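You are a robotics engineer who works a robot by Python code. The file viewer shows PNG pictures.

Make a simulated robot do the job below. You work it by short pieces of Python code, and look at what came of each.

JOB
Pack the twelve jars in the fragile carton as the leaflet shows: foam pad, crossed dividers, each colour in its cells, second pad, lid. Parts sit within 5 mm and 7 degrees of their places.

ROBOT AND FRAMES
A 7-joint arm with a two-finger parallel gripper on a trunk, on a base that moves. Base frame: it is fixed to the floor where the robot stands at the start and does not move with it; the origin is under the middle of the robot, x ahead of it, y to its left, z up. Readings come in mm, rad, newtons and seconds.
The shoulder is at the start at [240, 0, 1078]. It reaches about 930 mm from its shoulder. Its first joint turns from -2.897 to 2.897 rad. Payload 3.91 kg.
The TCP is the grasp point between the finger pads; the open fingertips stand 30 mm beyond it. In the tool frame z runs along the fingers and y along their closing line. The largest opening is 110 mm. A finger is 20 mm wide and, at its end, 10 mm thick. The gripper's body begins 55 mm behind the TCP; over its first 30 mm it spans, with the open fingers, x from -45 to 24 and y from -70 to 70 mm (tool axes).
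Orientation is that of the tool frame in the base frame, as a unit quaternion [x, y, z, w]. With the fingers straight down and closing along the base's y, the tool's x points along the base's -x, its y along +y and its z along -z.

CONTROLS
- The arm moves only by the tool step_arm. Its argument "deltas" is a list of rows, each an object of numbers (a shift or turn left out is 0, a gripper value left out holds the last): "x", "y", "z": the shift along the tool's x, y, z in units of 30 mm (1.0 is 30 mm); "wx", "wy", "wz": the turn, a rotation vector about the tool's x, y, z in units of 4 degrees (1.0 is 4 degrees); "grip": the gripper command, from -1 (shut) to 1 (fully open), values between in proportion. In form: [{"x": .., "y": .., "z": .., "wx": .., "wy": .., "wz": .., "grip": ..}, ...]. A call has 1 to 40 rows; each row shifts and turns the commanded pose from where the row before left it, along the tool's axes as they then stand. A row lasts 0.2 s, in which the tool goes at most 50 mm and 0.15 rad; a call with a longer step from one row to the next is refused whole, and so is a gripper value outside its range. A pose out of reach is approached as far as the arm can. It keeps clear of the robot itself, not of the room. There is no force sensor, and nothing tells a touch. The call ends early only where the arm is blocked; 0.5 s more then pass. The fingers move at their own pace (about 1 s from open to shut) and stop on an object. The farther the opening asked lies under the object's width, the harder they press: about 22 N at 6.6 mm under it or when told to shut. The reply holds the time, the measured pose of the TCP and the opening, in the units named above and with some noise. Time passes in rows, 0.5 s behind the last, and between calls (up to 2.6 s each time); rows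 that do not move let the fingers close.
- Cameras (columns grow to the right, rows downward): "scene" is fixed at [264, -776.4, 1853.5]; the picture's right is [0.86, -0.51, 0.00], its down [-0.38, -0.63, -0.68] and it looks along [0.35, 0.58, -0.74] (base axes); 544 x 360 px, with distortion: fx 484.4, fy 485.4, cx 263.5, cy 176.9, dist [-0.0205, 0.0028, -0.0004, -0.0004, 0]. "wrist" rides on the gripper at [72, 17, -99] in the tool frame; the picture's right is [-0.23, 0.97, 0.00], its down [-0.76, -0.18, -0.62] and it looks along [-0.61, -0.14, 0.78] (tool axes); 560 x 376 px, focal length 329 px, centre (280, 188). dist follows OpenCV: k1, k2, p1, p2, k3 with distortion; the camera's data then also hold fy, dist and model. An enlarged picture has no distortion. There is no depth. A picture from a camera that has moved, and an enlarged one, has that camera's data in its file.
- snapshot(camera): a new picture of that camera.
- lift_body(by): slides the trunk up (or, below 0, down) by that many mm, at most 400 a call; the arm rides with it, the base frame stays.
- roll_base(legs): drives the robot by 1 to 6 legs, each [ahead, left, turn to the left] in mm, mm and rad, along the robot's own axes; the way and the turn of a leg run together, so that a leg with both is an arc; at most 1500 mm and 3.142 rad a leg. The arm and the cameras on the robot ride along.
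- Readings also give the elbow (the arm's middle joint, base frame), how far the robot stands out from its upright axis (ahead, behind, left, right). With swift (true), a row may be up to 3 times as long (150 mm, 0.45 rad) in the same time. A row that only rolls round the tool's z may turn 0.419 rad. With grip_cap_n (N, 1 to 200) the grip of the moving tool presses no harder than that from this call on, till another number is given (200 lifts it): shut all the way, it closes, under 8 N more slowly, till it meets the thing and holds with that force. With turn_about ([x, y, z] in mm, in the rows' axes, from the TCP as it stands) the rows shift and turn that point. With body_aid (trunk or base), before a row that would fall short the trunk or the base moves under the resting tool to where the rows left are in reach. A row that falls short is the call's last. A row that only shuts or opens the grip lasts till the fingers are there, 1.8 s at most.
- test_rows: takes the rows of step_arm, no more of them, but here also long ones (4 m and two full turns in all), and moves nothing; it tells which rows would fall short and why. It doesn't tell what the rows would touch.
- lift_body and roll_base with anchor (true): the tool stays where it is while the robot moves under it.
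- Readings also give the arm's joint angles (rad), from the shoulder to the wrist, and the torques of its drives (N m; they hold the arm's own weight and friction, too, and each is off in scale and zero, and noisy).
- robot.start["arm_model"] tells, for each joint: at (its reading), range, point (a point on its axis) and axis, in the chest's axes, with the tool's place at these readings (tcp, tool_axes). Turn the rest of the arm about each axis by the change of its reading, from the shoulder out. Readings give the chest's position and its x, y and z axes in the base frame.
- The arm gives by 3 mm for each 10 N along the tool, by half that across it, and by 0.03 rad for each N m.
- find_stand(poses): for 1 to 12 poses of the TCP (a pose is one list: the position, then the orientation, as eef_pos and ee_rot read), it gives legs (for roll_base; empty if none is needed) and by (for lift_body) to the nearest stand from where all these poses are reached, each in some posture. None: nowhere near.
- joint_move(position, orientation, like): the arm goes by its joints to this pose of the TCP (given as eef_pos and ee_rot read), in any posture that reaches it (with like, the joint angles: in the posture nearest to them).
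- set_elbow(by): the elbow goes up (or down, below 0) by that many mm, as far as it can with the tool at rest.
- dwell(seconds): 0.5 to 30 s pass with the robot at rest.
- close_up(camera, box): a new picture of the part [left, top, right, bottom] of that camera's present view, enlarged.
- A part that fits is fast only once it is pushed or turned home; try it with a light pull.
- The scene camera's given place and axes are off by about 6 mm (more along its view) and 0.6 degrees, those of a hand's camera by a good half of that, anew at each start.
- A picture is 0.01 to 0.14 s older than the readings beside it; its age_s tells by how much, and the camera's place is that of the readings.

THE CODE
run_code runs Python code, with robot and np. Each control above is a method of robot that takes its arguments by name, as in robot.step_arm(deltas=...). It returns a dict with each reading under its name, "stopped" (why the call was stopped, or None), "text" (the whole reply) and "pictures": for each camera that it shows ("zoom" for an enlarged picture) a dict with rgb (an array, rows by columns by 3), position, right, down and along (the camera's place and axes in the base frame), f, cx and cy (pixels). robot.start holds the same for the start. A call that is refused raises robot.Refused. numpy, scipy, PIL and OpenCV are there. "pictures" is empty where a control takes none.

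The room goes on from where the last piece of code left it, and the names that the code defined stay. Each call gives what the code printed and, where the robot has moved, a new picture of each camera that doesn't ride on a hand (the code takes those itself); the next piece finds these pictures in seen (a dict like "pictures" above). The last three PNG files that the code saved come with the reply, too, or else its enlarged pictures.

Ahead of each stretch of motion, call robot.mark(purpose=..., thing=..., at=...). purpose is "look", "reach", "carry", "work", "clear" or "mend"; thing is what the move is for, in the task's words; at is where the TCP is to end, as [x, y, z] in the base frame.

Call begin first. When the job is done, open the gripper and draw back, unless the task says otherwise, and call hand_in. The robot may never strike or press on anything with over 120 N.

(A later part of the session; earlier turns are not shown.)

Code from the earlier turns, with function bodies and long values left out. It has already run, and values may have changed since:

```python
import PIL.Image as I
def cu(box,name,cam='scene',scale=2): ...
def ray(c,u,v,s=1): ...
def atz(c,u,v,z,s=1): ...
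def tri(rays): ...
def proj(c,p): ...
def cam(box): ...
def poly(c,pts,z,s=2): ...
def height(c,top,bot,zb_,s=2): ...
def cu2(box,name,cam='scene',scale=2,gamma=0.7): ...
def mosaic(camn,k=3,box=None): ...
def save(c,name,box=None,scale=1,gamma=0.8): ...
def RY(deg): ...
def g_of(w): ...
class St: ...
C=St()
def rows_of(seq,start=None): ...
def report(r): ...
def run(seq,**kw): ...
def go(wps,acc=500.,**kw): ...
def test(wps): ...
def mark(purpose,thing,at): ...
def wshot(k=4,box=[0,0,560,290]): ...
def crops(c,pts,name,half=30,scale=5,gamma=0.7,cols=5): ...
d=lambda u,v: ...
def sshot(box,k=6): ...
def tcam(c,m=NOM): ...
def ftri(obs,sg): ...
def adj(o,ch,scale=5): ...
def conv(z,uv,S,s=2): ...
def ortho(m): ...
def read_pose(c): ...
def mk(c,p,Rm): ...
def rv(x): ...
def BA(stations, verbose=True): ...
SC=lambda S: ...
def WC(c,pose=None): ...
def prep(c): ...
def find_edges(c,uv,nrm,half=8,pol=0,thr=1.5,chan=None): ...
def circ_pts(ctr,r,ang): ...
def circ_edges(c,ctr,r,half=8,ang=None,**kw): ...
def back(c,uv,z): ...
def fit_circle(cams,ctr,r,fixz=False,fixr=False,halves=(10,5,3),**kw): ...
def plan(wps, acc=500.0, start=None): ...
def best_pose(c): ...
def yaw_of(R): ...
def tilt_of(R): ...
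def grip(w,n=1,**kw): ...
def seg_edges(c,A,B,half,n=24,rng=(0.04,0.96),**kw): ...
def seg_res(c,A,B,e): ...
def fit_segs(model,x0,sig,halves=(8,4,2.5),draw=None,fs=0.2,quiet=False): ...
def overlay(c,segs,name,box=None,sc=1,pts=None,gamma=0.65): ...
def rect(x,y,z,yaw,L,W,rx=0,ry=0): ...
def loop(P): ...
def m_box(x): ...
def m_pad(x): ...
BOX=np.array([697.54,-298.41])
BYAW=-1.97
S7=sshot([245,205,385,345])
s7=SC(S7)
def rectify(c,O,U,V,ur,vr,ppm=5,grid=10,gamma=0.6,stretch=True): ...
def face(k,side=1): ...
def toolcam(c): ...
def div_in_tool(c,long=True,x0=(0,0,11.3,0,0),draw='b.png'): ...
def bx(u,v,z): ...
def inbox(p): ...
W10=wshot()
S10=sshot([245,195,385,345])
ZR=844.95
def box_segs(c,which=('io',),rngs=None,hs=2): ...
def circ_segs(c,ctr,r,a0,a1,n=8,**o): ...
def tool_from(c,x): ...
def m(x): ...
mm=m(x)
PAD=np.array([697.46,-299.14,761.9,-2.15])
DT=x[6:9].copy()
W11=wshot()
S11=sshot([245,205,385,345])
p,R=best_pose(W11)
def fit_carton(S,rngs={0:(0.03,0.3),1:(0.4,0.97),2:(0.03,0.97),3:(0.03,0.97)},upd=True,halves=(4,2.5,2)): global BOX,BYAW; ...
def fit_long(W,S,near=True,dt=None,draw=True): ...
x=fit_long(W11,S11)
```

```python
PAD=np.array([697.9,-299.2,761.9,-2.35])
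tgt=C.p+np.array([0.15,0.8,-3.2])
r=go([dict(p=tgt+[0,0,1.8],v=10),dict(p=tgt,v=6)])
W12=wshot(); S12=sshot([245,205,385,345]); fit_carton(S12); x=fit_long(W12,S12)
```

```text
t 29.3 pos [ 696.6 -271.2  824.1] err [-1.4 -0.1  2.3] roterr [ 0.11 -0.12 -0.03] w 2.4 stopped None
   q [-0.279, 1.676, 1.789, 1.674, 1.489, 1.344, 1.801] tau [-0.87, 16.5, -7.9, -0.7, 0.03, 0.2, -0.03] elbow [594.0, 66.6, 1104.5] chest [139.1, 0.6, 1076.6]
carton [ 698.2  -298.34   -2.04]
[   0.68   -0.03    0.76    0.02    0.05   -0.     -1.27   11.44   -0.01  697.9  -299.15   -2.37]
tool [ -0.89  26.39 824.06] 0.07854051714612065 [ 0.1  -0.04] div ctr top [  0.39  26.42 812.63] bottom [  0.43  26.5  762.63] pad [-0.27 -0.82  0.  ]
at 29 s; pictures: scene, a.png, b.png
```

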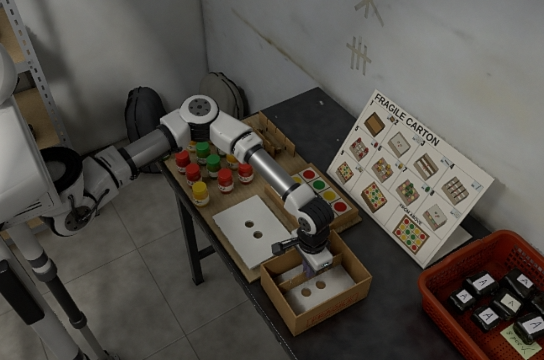

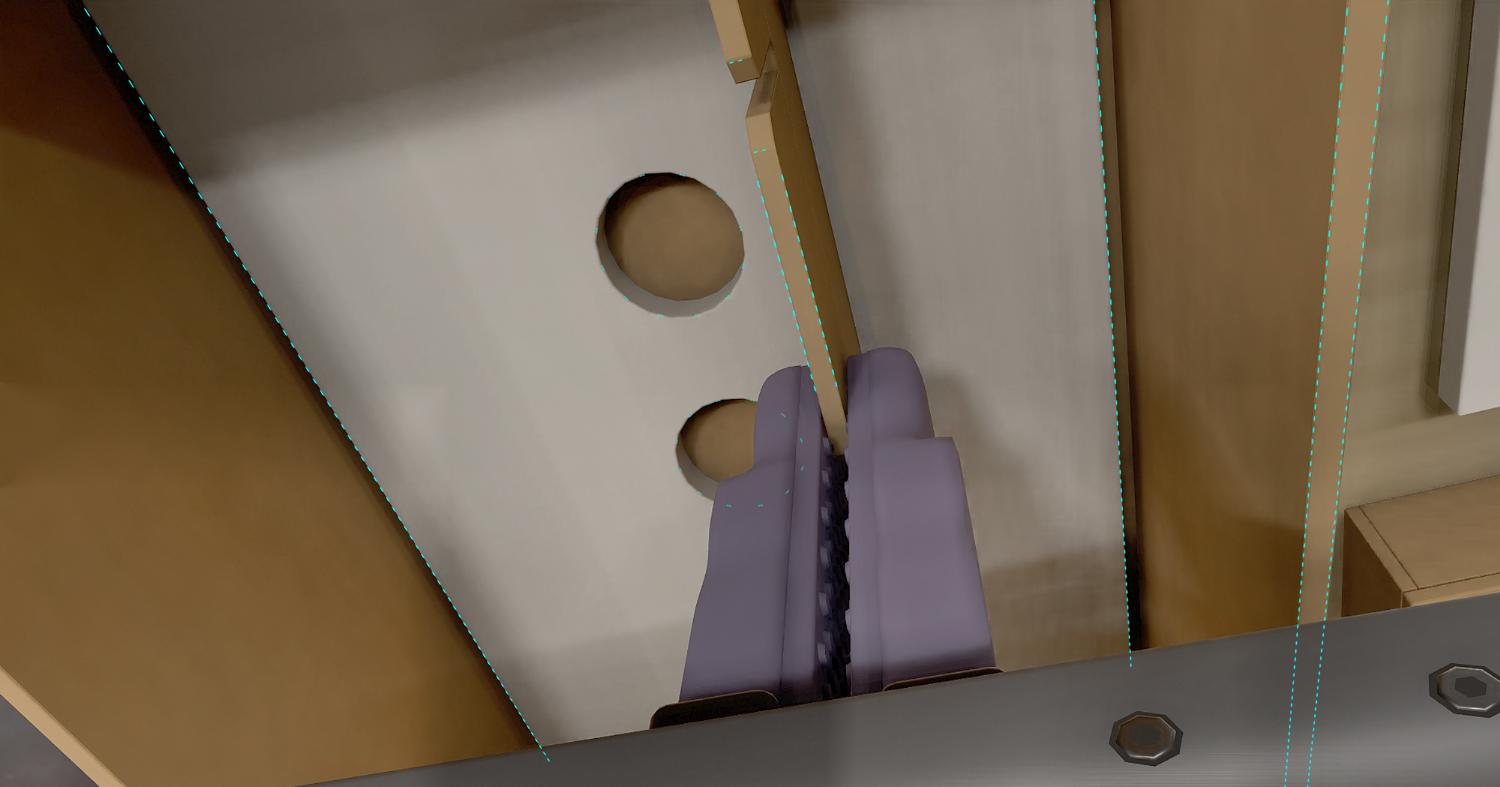

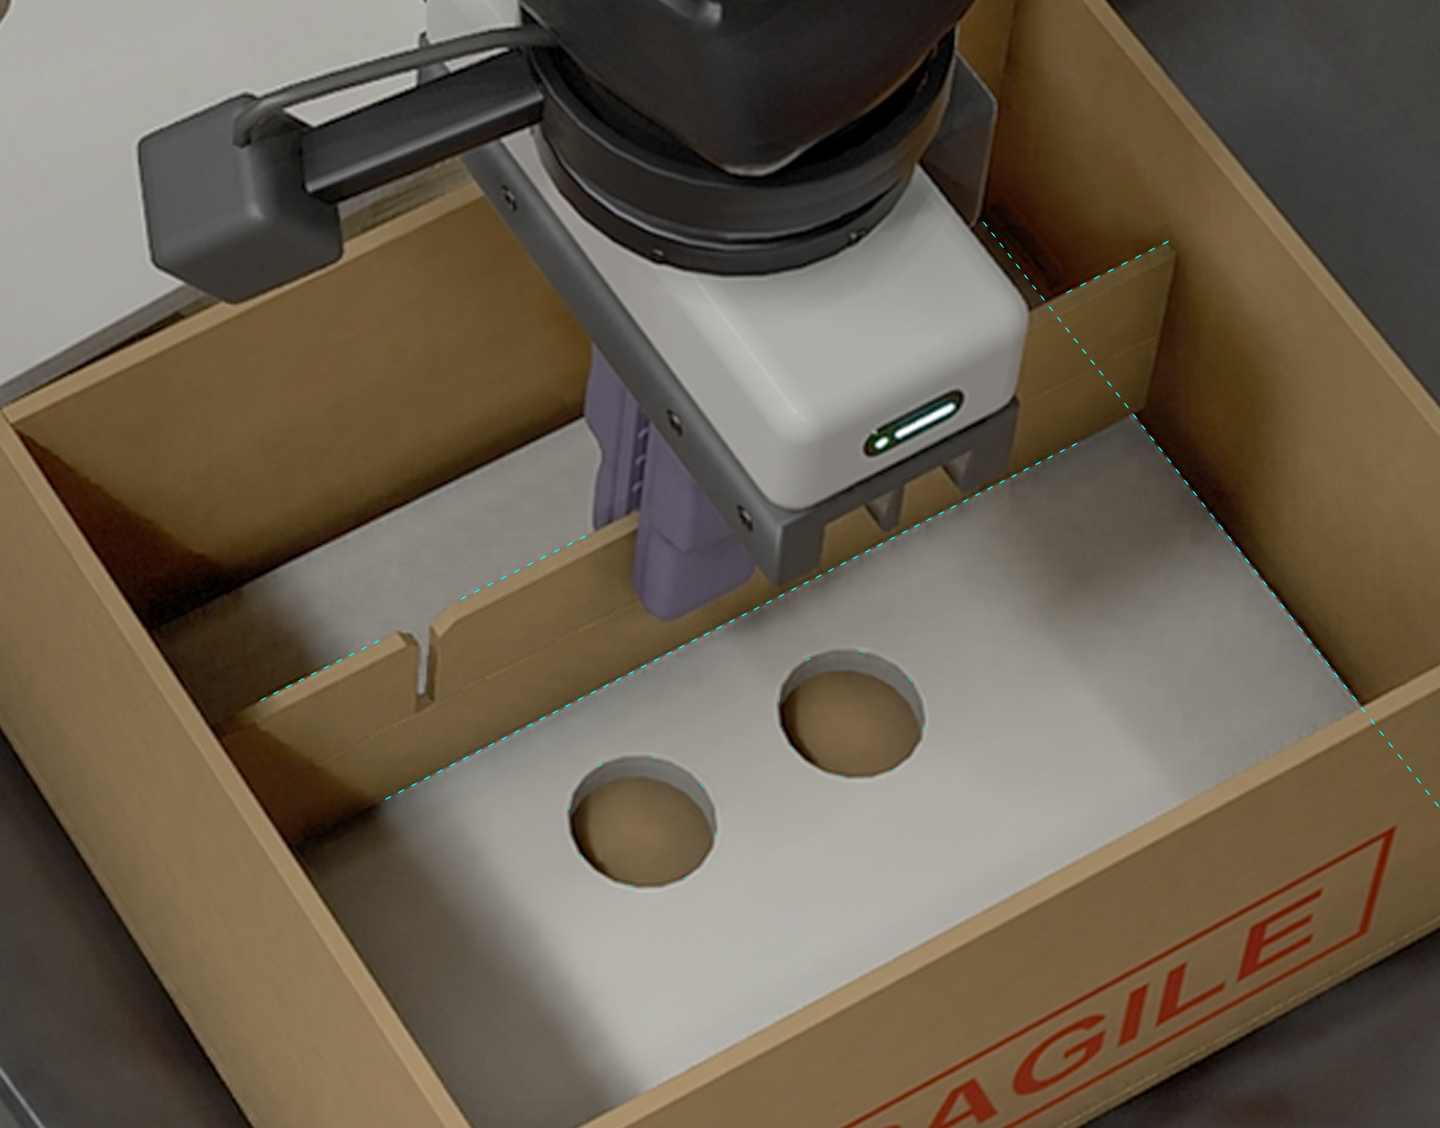

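```python
mark('clear','long divider',C.p+[0,0,90])
r=grip(18)
W13=wshot(); save(W13,'a.png',None,0.7)
I.fromarray(rectify(toolcam(W13),[0,0,10.5],[-1,0,0],[0,-1,0],(-70,20),(-25,25),12)).save('b.png')
```

```text
t 30.0 pos [ 697.3 -272.3  822.7] err [-0.7 -1.2  0.9] roterr [ 0.11 -0.12 -0.03] w 18.2 stopped None
   q [-0.279, 1.674, 1.791, 1.676, 1.491, 1.342, 1.799] tau [-0.63, 16.53, -8.48, -0.81, 0.02, 0.24, -0.01] elbow [595.9, 65.9, 1106.9] chest [139.2, 0.6, 1076.5]
at 30 s; pictures: scene, a.png, b.png
```

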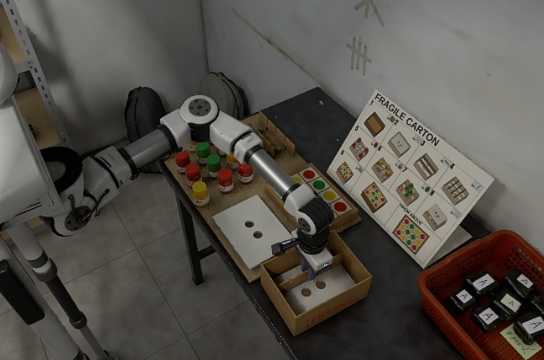

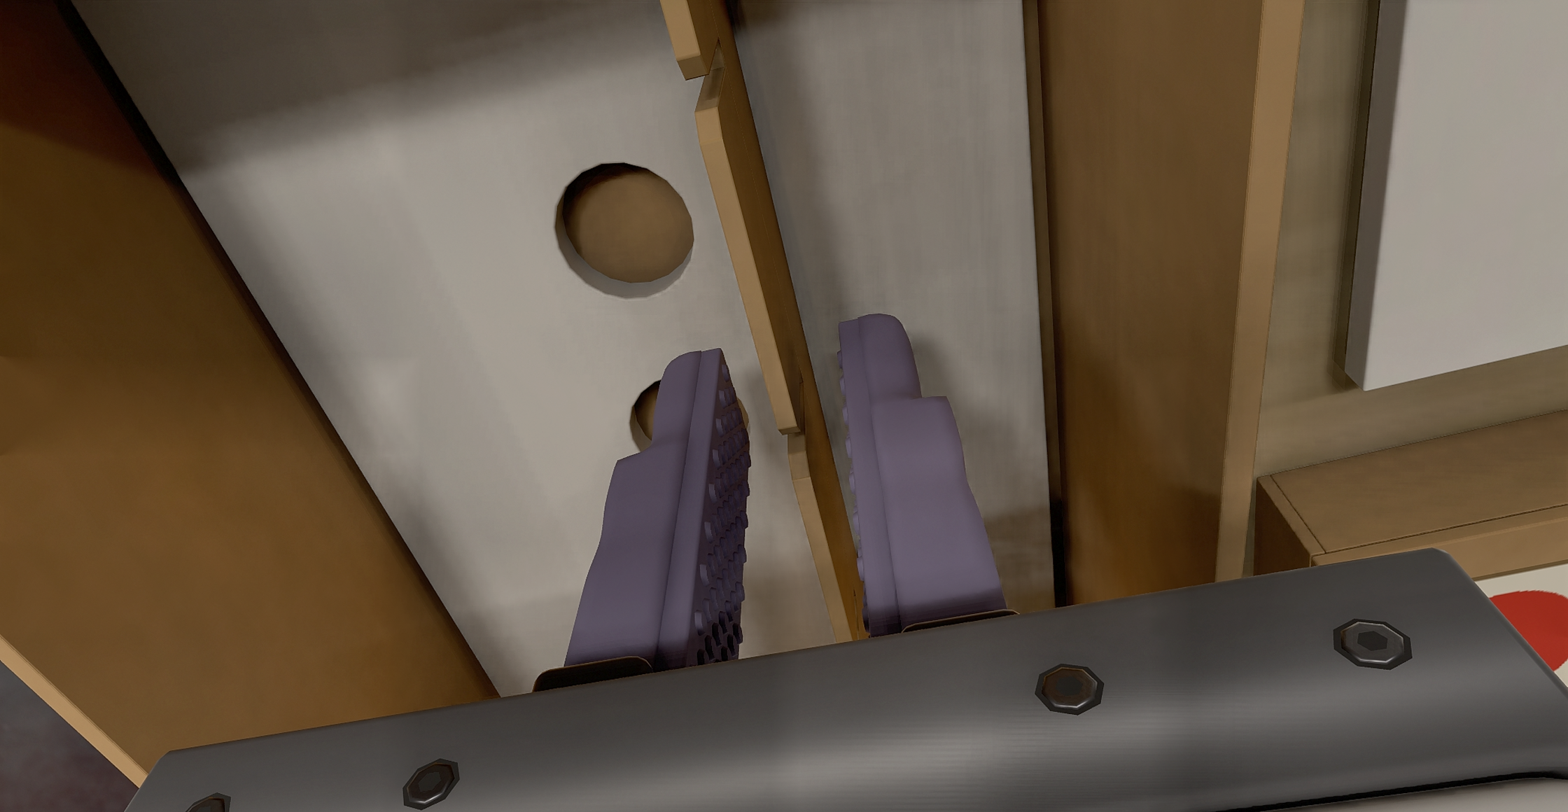

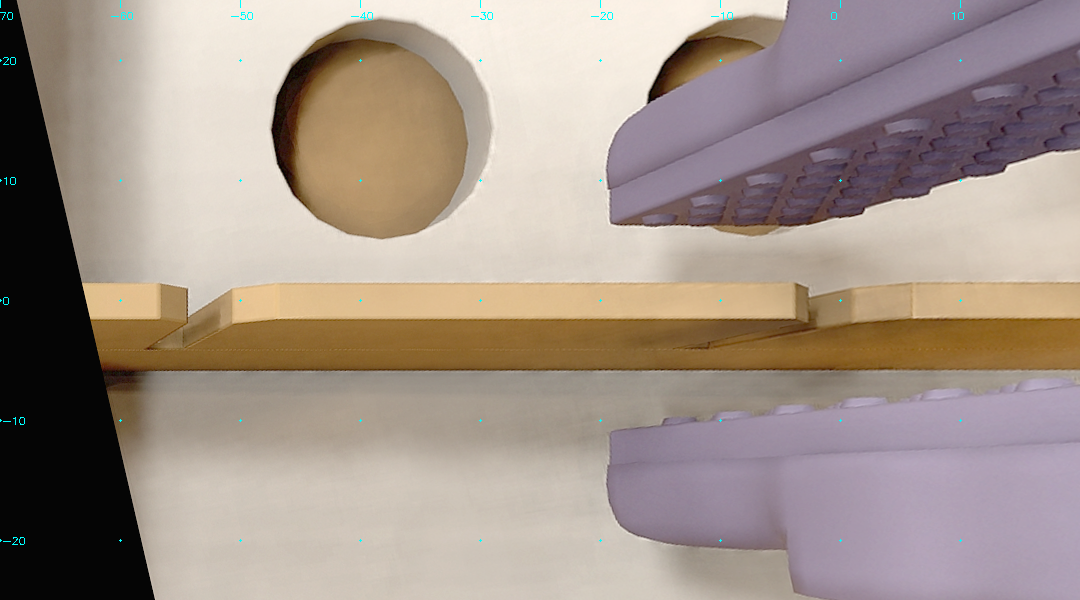

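```python
mark('reach','long divider',[919,227,820])
r=go([dict(p=C.p+[0,0,28],v=90),dict(p=np.r_[C.p[:2],910],v=200,r=24),dict(p=[919,226.7,885],R=RY(91.4),v=230,r=35),dict(p=[919,226.7,820],v=80)])
W14=wshot(); save(W14,'a.png',None,0.7)
I.fromarray(rectify(toolcam(W14),[0,0,11.4],[-1,0,0],[0,-1,0],(-70,20),(-35,25),12)).save('b.png')
```

```text
t 34.7 pos [918.7 225.  819. ] err [-0.3 -1.7 -1. ] roterr [ 0.08  0.08 -0.1 ] w 18.2 stopped None
   q [-0.548, 1.555, 1.834, 0.468, 1.344, 1.44, 1.641] tau [-1.2, 23.9, -3.36, -1.7, 0.08, 0.17, -0.05] elbow [564.2, 157.7, 1065.1] chest [140.1, -1.1, 1078.3]
at 35 s; pictures: scene, a.png, b.png
```

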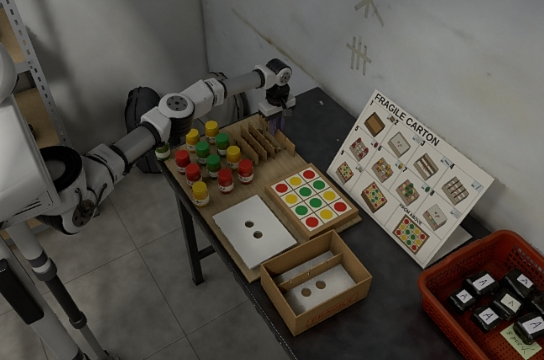

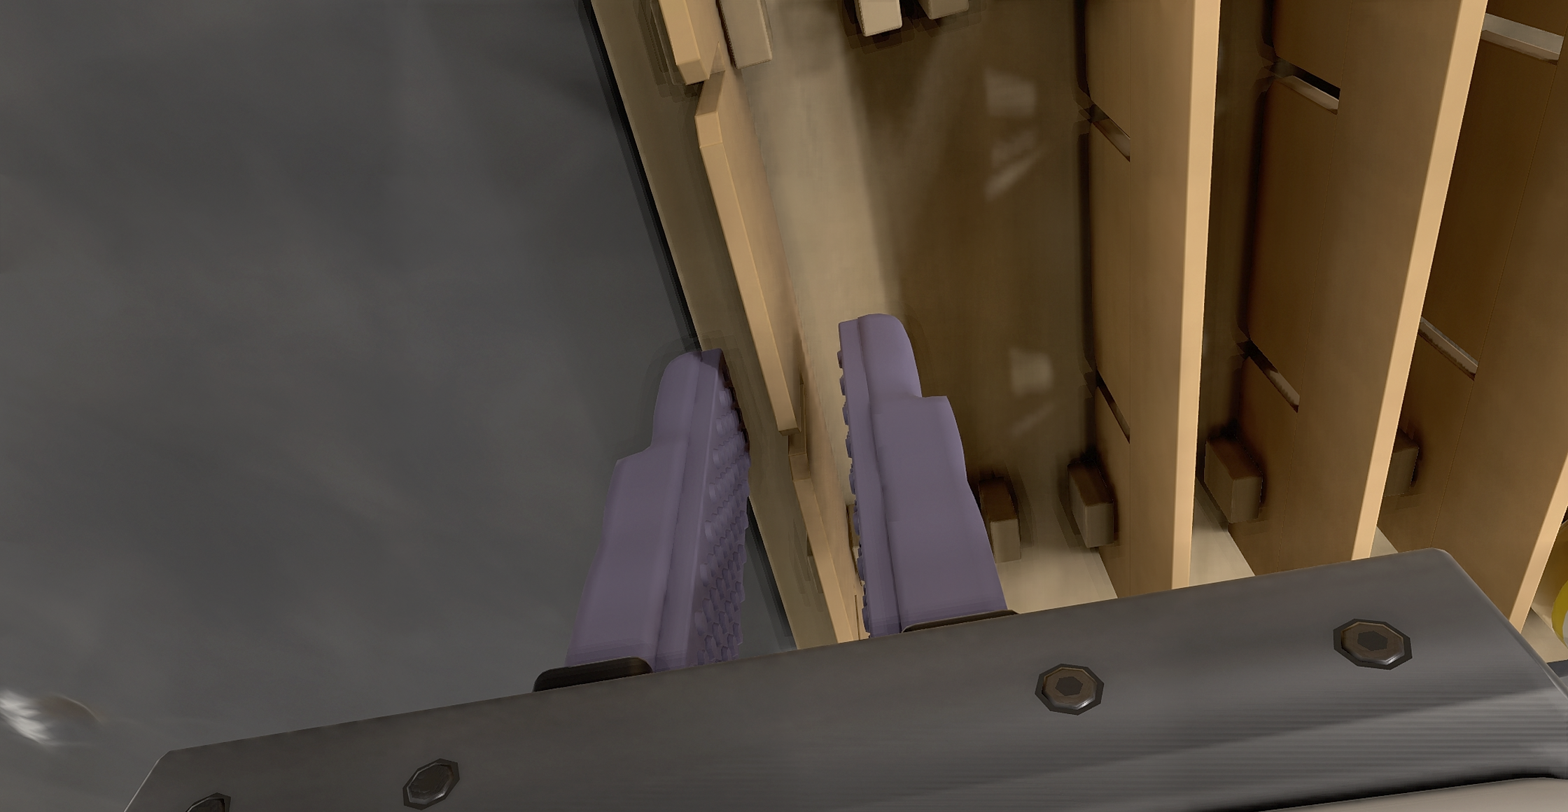

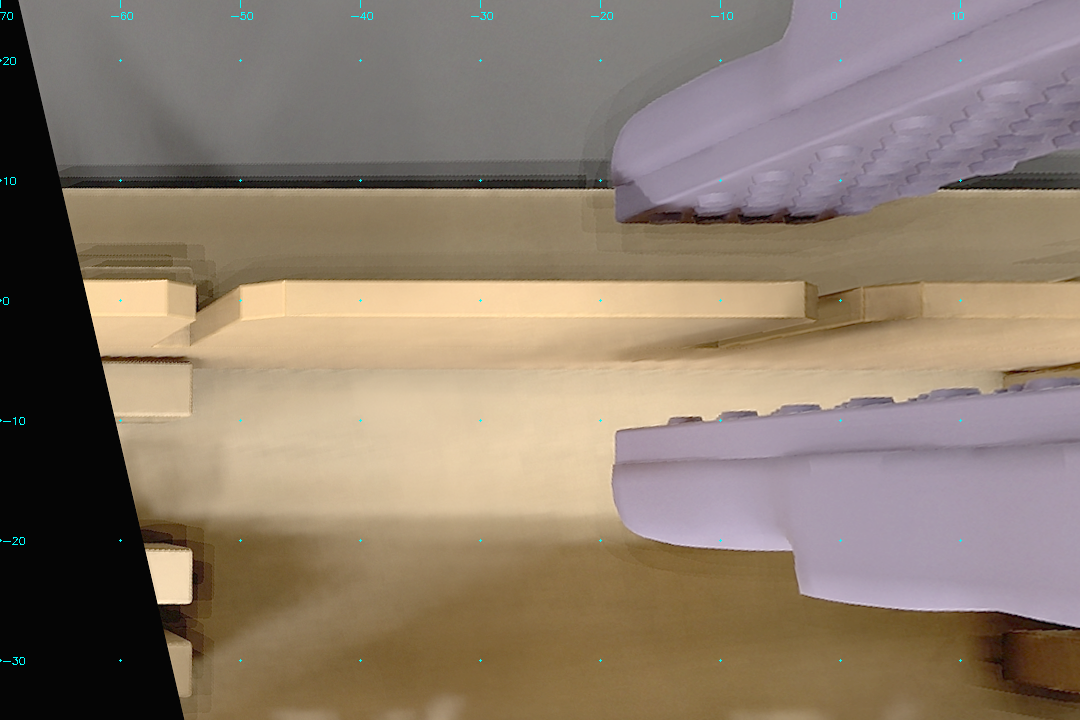

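```python
r=grip(0)
mark('carry','long divider',bx(-1.9,-26.5,823))
r=go([dict(p=C.p+[0,0,25],v=60),dict(p=np.r_[C.p[:2],932],v=200,r=55),dict(p=bx(-1.6,-26.3,932),R=RY(BYAW),v=220,r=16),dict(p=bx(-1.6,-26.3,912),v=70)])
W15=wshot(); S15=sshot([245,195,385,345]); save(W15,'a.png',None,0.7); save(S15,'b.png',None,1.4,0.7)
fit_carton(S15)
```

```text
t 35.7 pos [918.6 225.1 818.9] err [-0.4 -1.6 -1.1] roterr [ 0.16  0.   -0.1 ] w 2.2 stopped None
   q [-0.548, 1.555, 1.834, 0.469, 1.344, 1.44, 1.641] tau [-0.65, 23.4, -3.72, -1.86, -0.03, 0.28, 0.0] elbow [564.2, 157.7, 1065.1] chest [140.1, -1.1, 1078.2]
t 40.4 pos [ 691.9 -325.7  911.8] err [-3.8 -1.1 -0.2] roterr [ 0.23  0.23 -0.02] w 2.2 stopped None
   q [-0.157, 1.777, 1.679, 1.567, 1.361, 1.47, 1.787] tau [-1.15, 17.63, -8.46, -1.42, -0.03, 0.24, -0.01] elbow [592.3, 21.2, 1151.7] chest [139.9, -0.5, 1078.7]
carton [ 698.22 -298.35   -2.03]
at 40 s; pictures: scene, a.png, b.png
```

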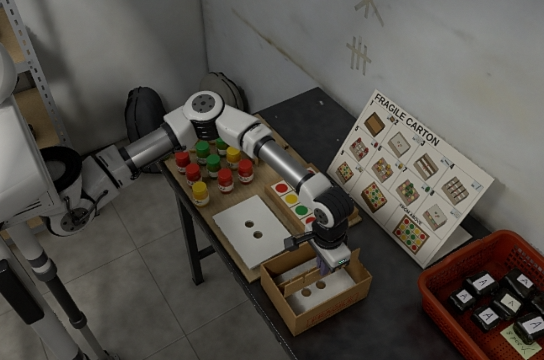

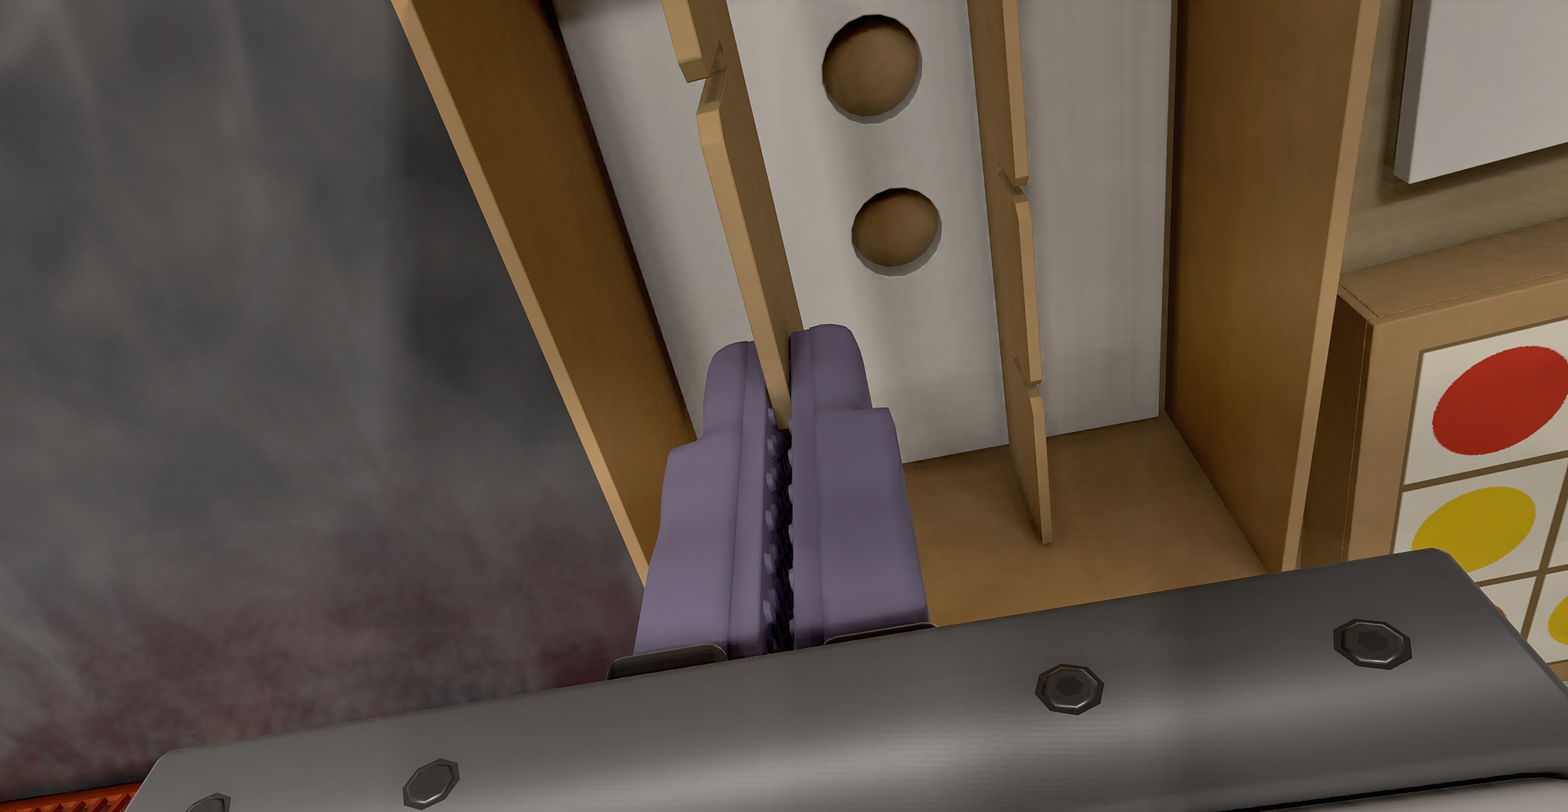

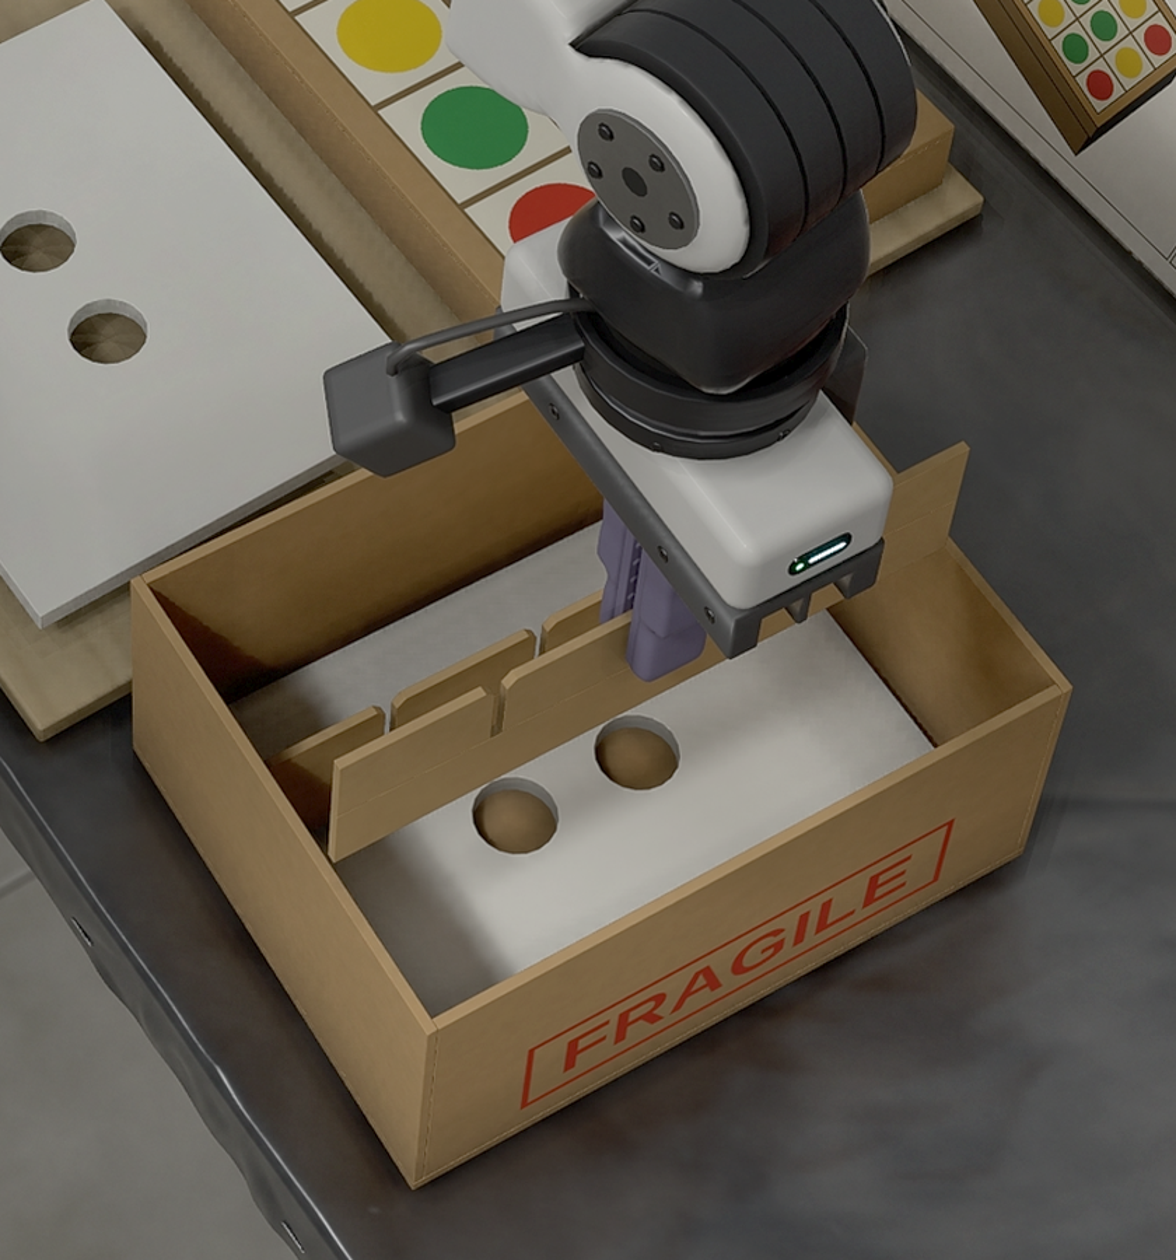

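```python
p,R=best_pose(W15); print(inbox(p),inbox(C.p),W15['position'])
def m(x):
    p,R=tool_from(W15,x); cw=WC(W15,(p,R)); cs=SC(S15)
    out=box_segs(cw,rngs={0:(0.3,0.8),2:(0.2,0.72)},hs=3)
    Pp=rect(PAD[0],PAD[1],PAD[2],PAD[3],204,151); lp=loop(Pp)
    out+=[(cw,*lp[0],dict(rng=(0.35,0.95),hs=3,pol=-1)),(cw,*lp[1],dict(rng=(0.03,0.25),hs=3,pol=-1)),(cw,*lp[1],dict(rng=(0.38,0.55),hs=3,pol=-1)),(cw,*lp[2],dict(rng=(0.3,0.6),hs=3,pol=-1))]
    for sg in (-1,1):
        h=np.r_[PAD[:2]+sg*22*np.array([np.cos(np.radians(PAD[3])),np.sin(np.radians(PAD[3]))]),PAD[2]]
        out+=circ_segs(cw,h,13,0,330,12,hs=3,pol=1)
    Rd=R@rv([0,x[8],0]); f=lambda a,b,z=0:p+R@np.array([x[6],0,x[7]])+Rd@np.array([a,b,z])
    for b in (1.5,-1.5): out.append((cw,f(16,b),f(46,b),dict(n=12,thr=0.4,hs=2)))
    for a in (57.9,48.1): out.append((cw,f(a,-1),f(a,1),dict(n=5,rng=(0.1,0.9),thr=0.2,wt=1)))
    L=104.1
    out+=[(cs,f(L,1.5),f(60,1.5),dict(thr=0.5)),(cs,f(-L,1.5),f(-85,1.5),dict(thr=0.5)),(cs,f(L-10,-1.5,50),f(-55,-1.5,50),dict(thr=0.5)),(cs,f(L,1.5,2),f(L,1.5,48),dict(thr=0.5)),(cs,f(-L,-1.5,2),f(-L,-1.5,38),dict(thr=0.5))]
    return out
x=fit_segs(m,[0,0,0,0,0,0,-1.9,11.4,0],[1,1,1,.12,.12,.12,1,1,.3],halves=(6,3,2.5),quiet=True);print(x)
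p,R=tool_from(W15,x); print('tool',inbox(p),yaw_of(R)-BYAW,tilt_of(R),'div ctr top',inbox(p+R@np.array([x[6],0,x[7]])),'bottom',inbox(p+R@(np.array([x[6],0,x[7]])+rv([0,x[8],0])@[0,0,50])))
DT=x[6:9].copy(); mm=m(x); cw=mm[0][0]
overlay(cw,[(A,B) for c,A,B,o in mm if c is cw],'a.png',[400,0,2100,1050],0.9); overlay(SC(S15),[(A,B) for c,A,B,o in mm if c['rgb'] is S15['rgb']],'b.png',[150,250,750,700],2.4)
def topview(c,z,ur=(-115,115),vr=(-90,90),ppm=6,grid=10): return rectify(c,bx(0,0,z),rv([0,0,BYAW])[:,0],rv([0,0,BYAW])[:,1],ur,vr,ppm,grid)
I.fromarray(topview(cw,812.3,(-50,115),(10,45),9,5)).save('c.png')
```

```text
[ -4.46 -27.63 912.24] [ -1.62 -26.3  912.  ] [ 622.5 -306.7 1011.9]
[ 0.66 -0.01  0.98  0.03  0.03  0.06 -1.76 11.56 -0.01]
tool [ -3.81 -27.61 913.22] 0.09304177088638355 [0.21 0.15] div ctr top [ -2.08 -27.57 901.65] bottom [ -2.21 -27.4  851.65]
at 40 s; pictures: a.png, b.png, c.png
```

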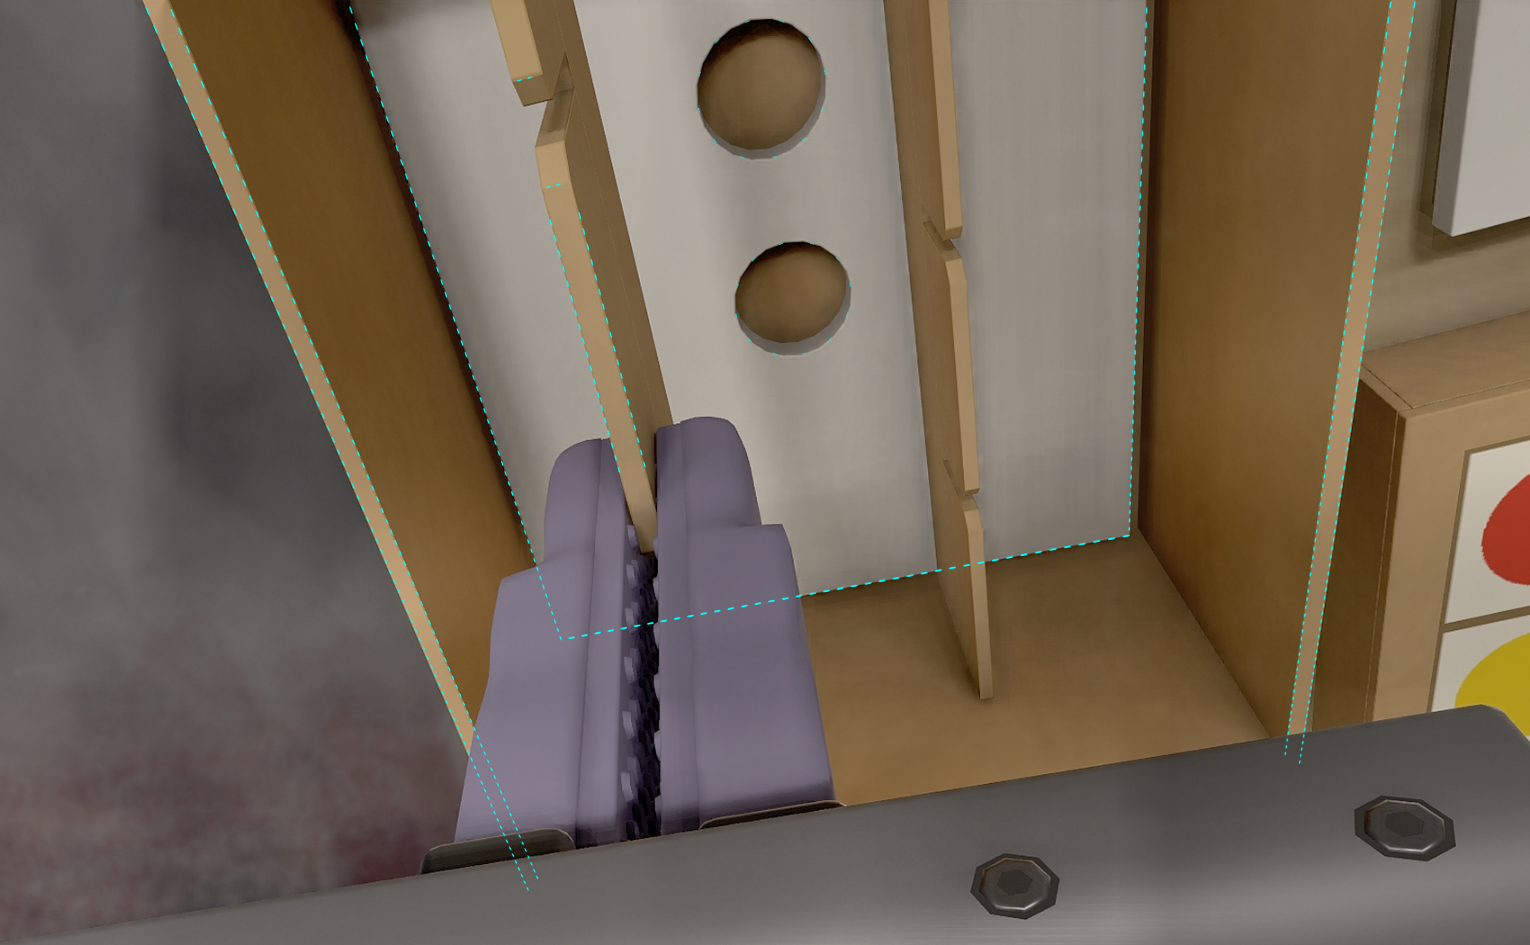

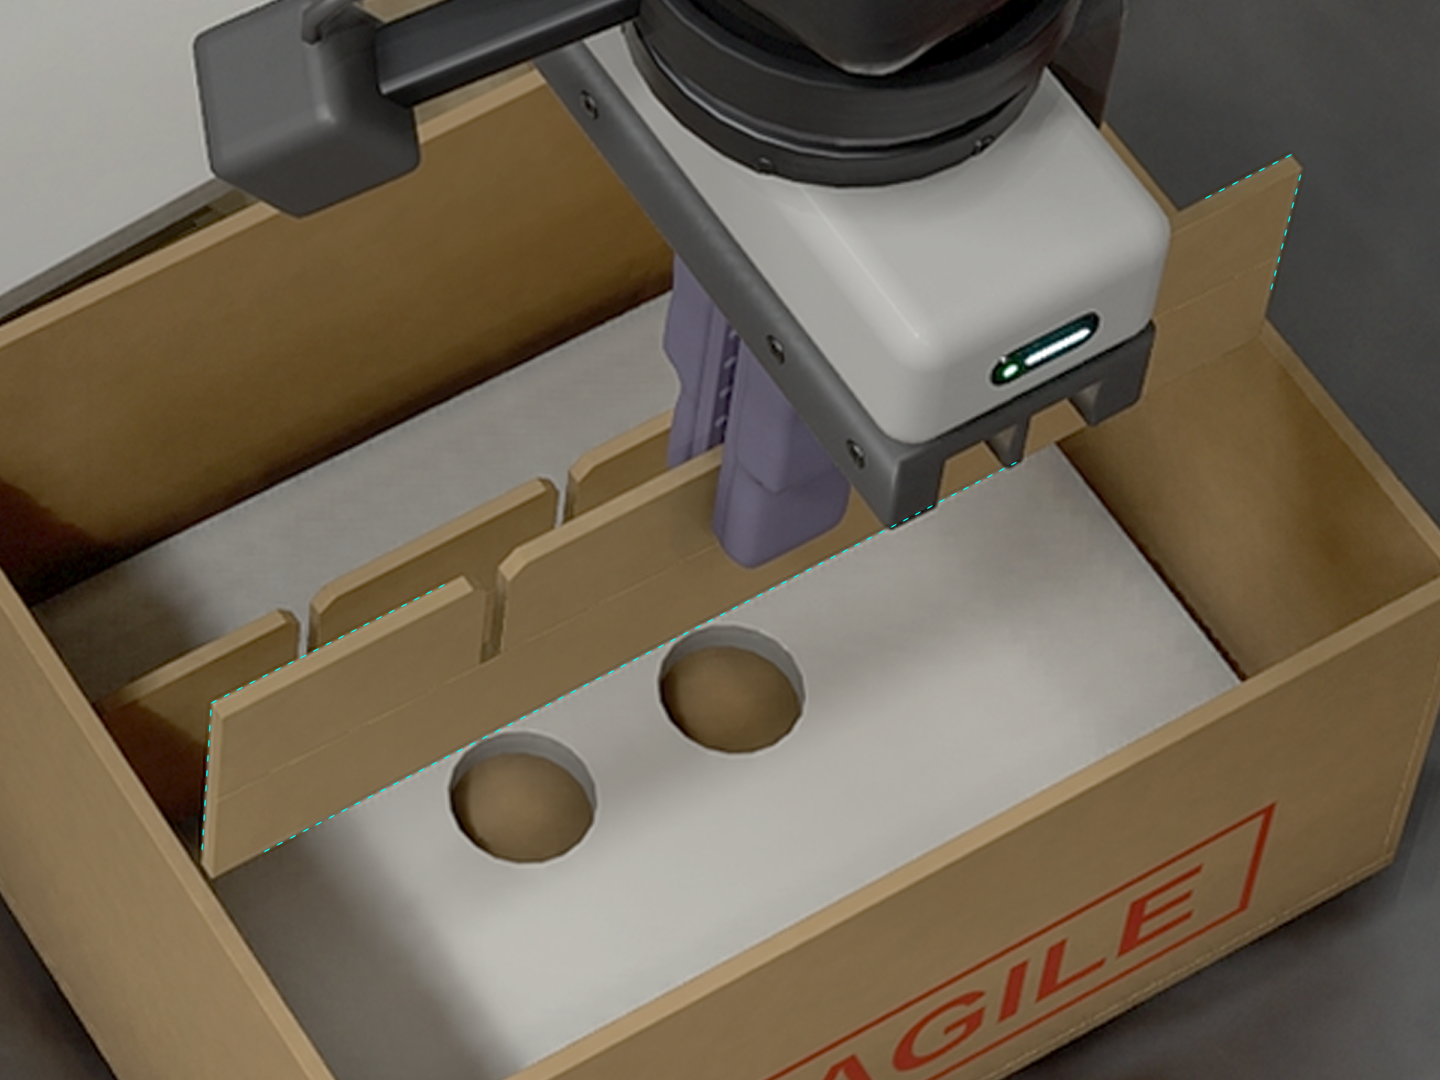

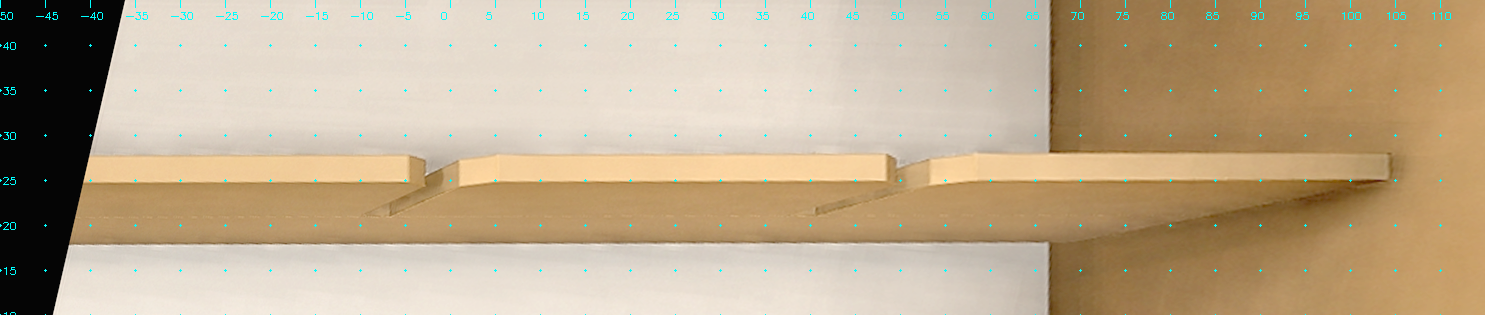

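```python
def dbox(du,dv,dz): return rv([0,0,BYAW])@np.array([du,dv,dz],float)
r=go([dict(p=C.p+dbox(2.0,0.8,-3.5),v=15)])
W15=wshot(); S15=sshot([245,195,385,345])
x=fit_segs(m,[0,0,0,0,0,0,*DT],[1,1,1,.12,.12,.12,.2,.2,.1],halves=(6,3,2.5),quiet=True);print(x)
p,R=tool_from(W15,x); print('tool',inbox(p),yaw_of(R)-BYAW,tilt_of(R),'div ctr top',inbox(p+R@np.array([x[6],0,x[7]])),'bottom',inbox(p+R@(np.array([x[6],0,x[7]])+rv([0,x[8],0])@[0,0,50])))
```

```text
t 41.1 pos [ 695.7 -323.9  909.2] err [-2.  -0.1  0.7] roterr [ 0.35  0.11 -0.02] w 2.2 stopped None
   q [-0.159, 1.772, 1.682, 1.562, 1.367, 1.466, 1.794] tau [-1.06, 17.08, -8.46, -1.89, 0.03, 0.21, 0.03] elbow [594.9, 19.5, 1145.5] chest [139.9, -0.5, 1078.7]
[-1.13  0.34  0.64 -0.04  0.08  0.07 -1.73 11.46 -0.01]
tool [ -1.7  -26.27 909.94] 0.0847723414421524 [0.22 0.16] div ctr top [ -0.01 -26.23 898.47] bottom [ -0.14 -26.04 848.47]
at 41 s; pictures: scene, 445_zoom.png, 446_zoom.png, 447_zoom.png
```

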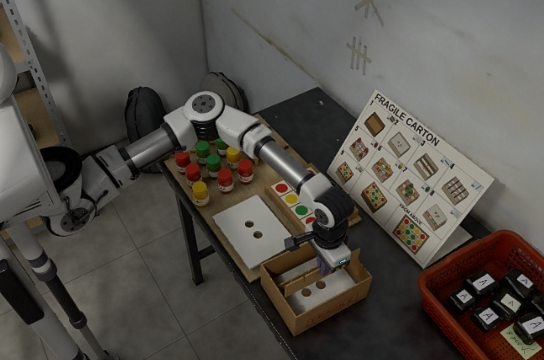

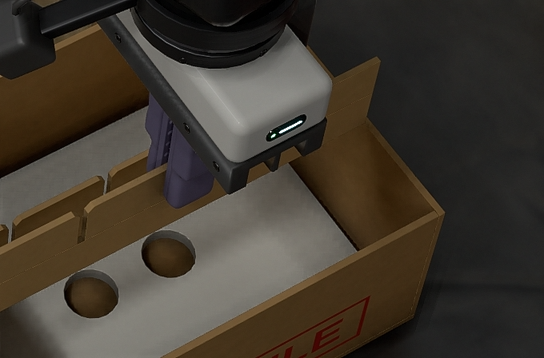

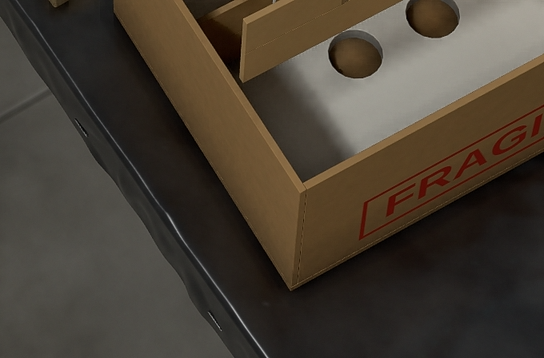

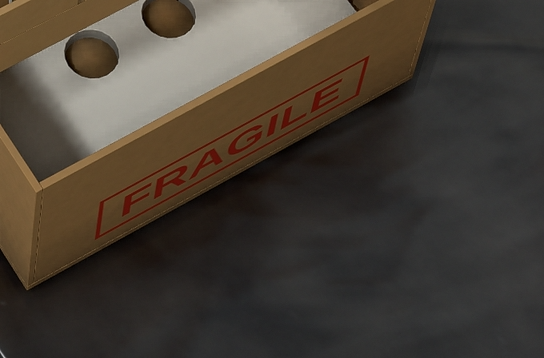

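```python
Rn_=rv([-0.15,-0.08,-0.03])@C.R
r=go([dict(p=C.p+dbox(-0.1,-0.1,-9),R=Rn_,v=15),dict(p=C.p+dbox(-0.1,-0.1,-83.8),v=42)],acc=150)
W16=wshot(); S16=sshot([245,205,385,345]); fit_carton(S16)
def fit_long2(W,S):
    def m(x):
        p,R=tool_from(W,x); cw=WC(W,(p,R)); cs=SC(S); out=[]
        out+=box_segs(cw,rngs={2:(0.4,0.6)},hs=3)
        lp=loop(rect(PAD[0],PAD[1],PAD[2],PAD[3],204,151))
        out+=[(cw,*lp[0],dict(rng=(0.3,0.9),hs=3,pol=-1)),(cw,*lp[2],dict(rng=(0.1,0.65),hs=3,pol=-1))]
        for sg in (-1,1):
            h=np.r_[PAD[:2]+sg*22*np.array([np.cos(np.radians(PAD[3])),np.sin(np.radians(PAD[3]))]),PAD[2]]
            out+=circ_segs(cw,h,13,0,330,12,hs=3,pol=1)
        Rd=R@rv([0,x[8],0]); f=lambda a,b,z=0:p+R@np.array([x[6],0,x[7]])+Rd@np.array([a,b,z])
        for b in (1.5,-1.5): out.append((cw,f(16,b),f(46,b),dict(n=12,thr=0.4,hs=2)))
        for a in (57.9,48.1): out.append((cw,f(a,-1),f(a,1),dict(n=5,rng=(0.1,0.9),thr=0.2,wt=1)))
        out+=[(cs,f(85,1.5),f(60,1.5),dict(thr=0.5)),(cs,f(45,1.5),f(18,1.5),dict(thr=0.5)),(cs,f(-104,1.5),f(-80,1.5),dict(thr=0.5))]
        return out
    x=fit_segs(m,[0,0,0.7,0,0,0,*DT],[1,1,1,.12,.12,.12,.1,.1,.1],halves=(6,3,2.5),quiet=True); print(x)
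    p,R=tool_from(W,x); print('tool',inbox(p),yaw_of(R)-BYAW,tilt_of(R),'div ctr top',inbox(p+R@np.array([x[6],0,x[7]])),'bottom',inbox(p+R@(np.array([x[6],0,x[7]])+rv([0,x[8],0])@[0,0,50])))
    mm=m(x); cw=mm[0][0]
    overlay(cw,[(A,B) for c,A,B,o in mm if c is cw],'a.png',[0,0,2240,1050],0.7); I.fromarray(topview(cw,812.3,(-70,60),(-40,45),9,5)).save('b.png')
    return x
x=fit_long2(W16,S16)
```

```text
t 44.2 pos [ 695.6 -324.1  825.5] err [-2.  -0.2  0.8] roterr [ 0.03 -0.15  0.01] w 2.2 stopped None
   q [-0.145, 1.665, 1.787, 1.564, 1.478, 1.353, 1.777] tau [-0.75, 17.41, -8.51, -1.02, 0.11, 0.19, 0.0] elbow [600.0, 16.9, 1103.6] chest [139.9, -0.5, 1078.7]
carton [ 698.55 -298.39   -1.99]
[-0.43  0.76  0.61 -0.19  0.05  0.04 -1.79 11.49 -0.04]
tool [ -1.3  -25.48 826.31] -0.019249066094068956 [-0.23 -0.27] div ctr top [  0.54 -25.52 814.83] bottom [  0.82 -25.71 764.83]
at 44 s; pictures: scene, a.png, b.png
```

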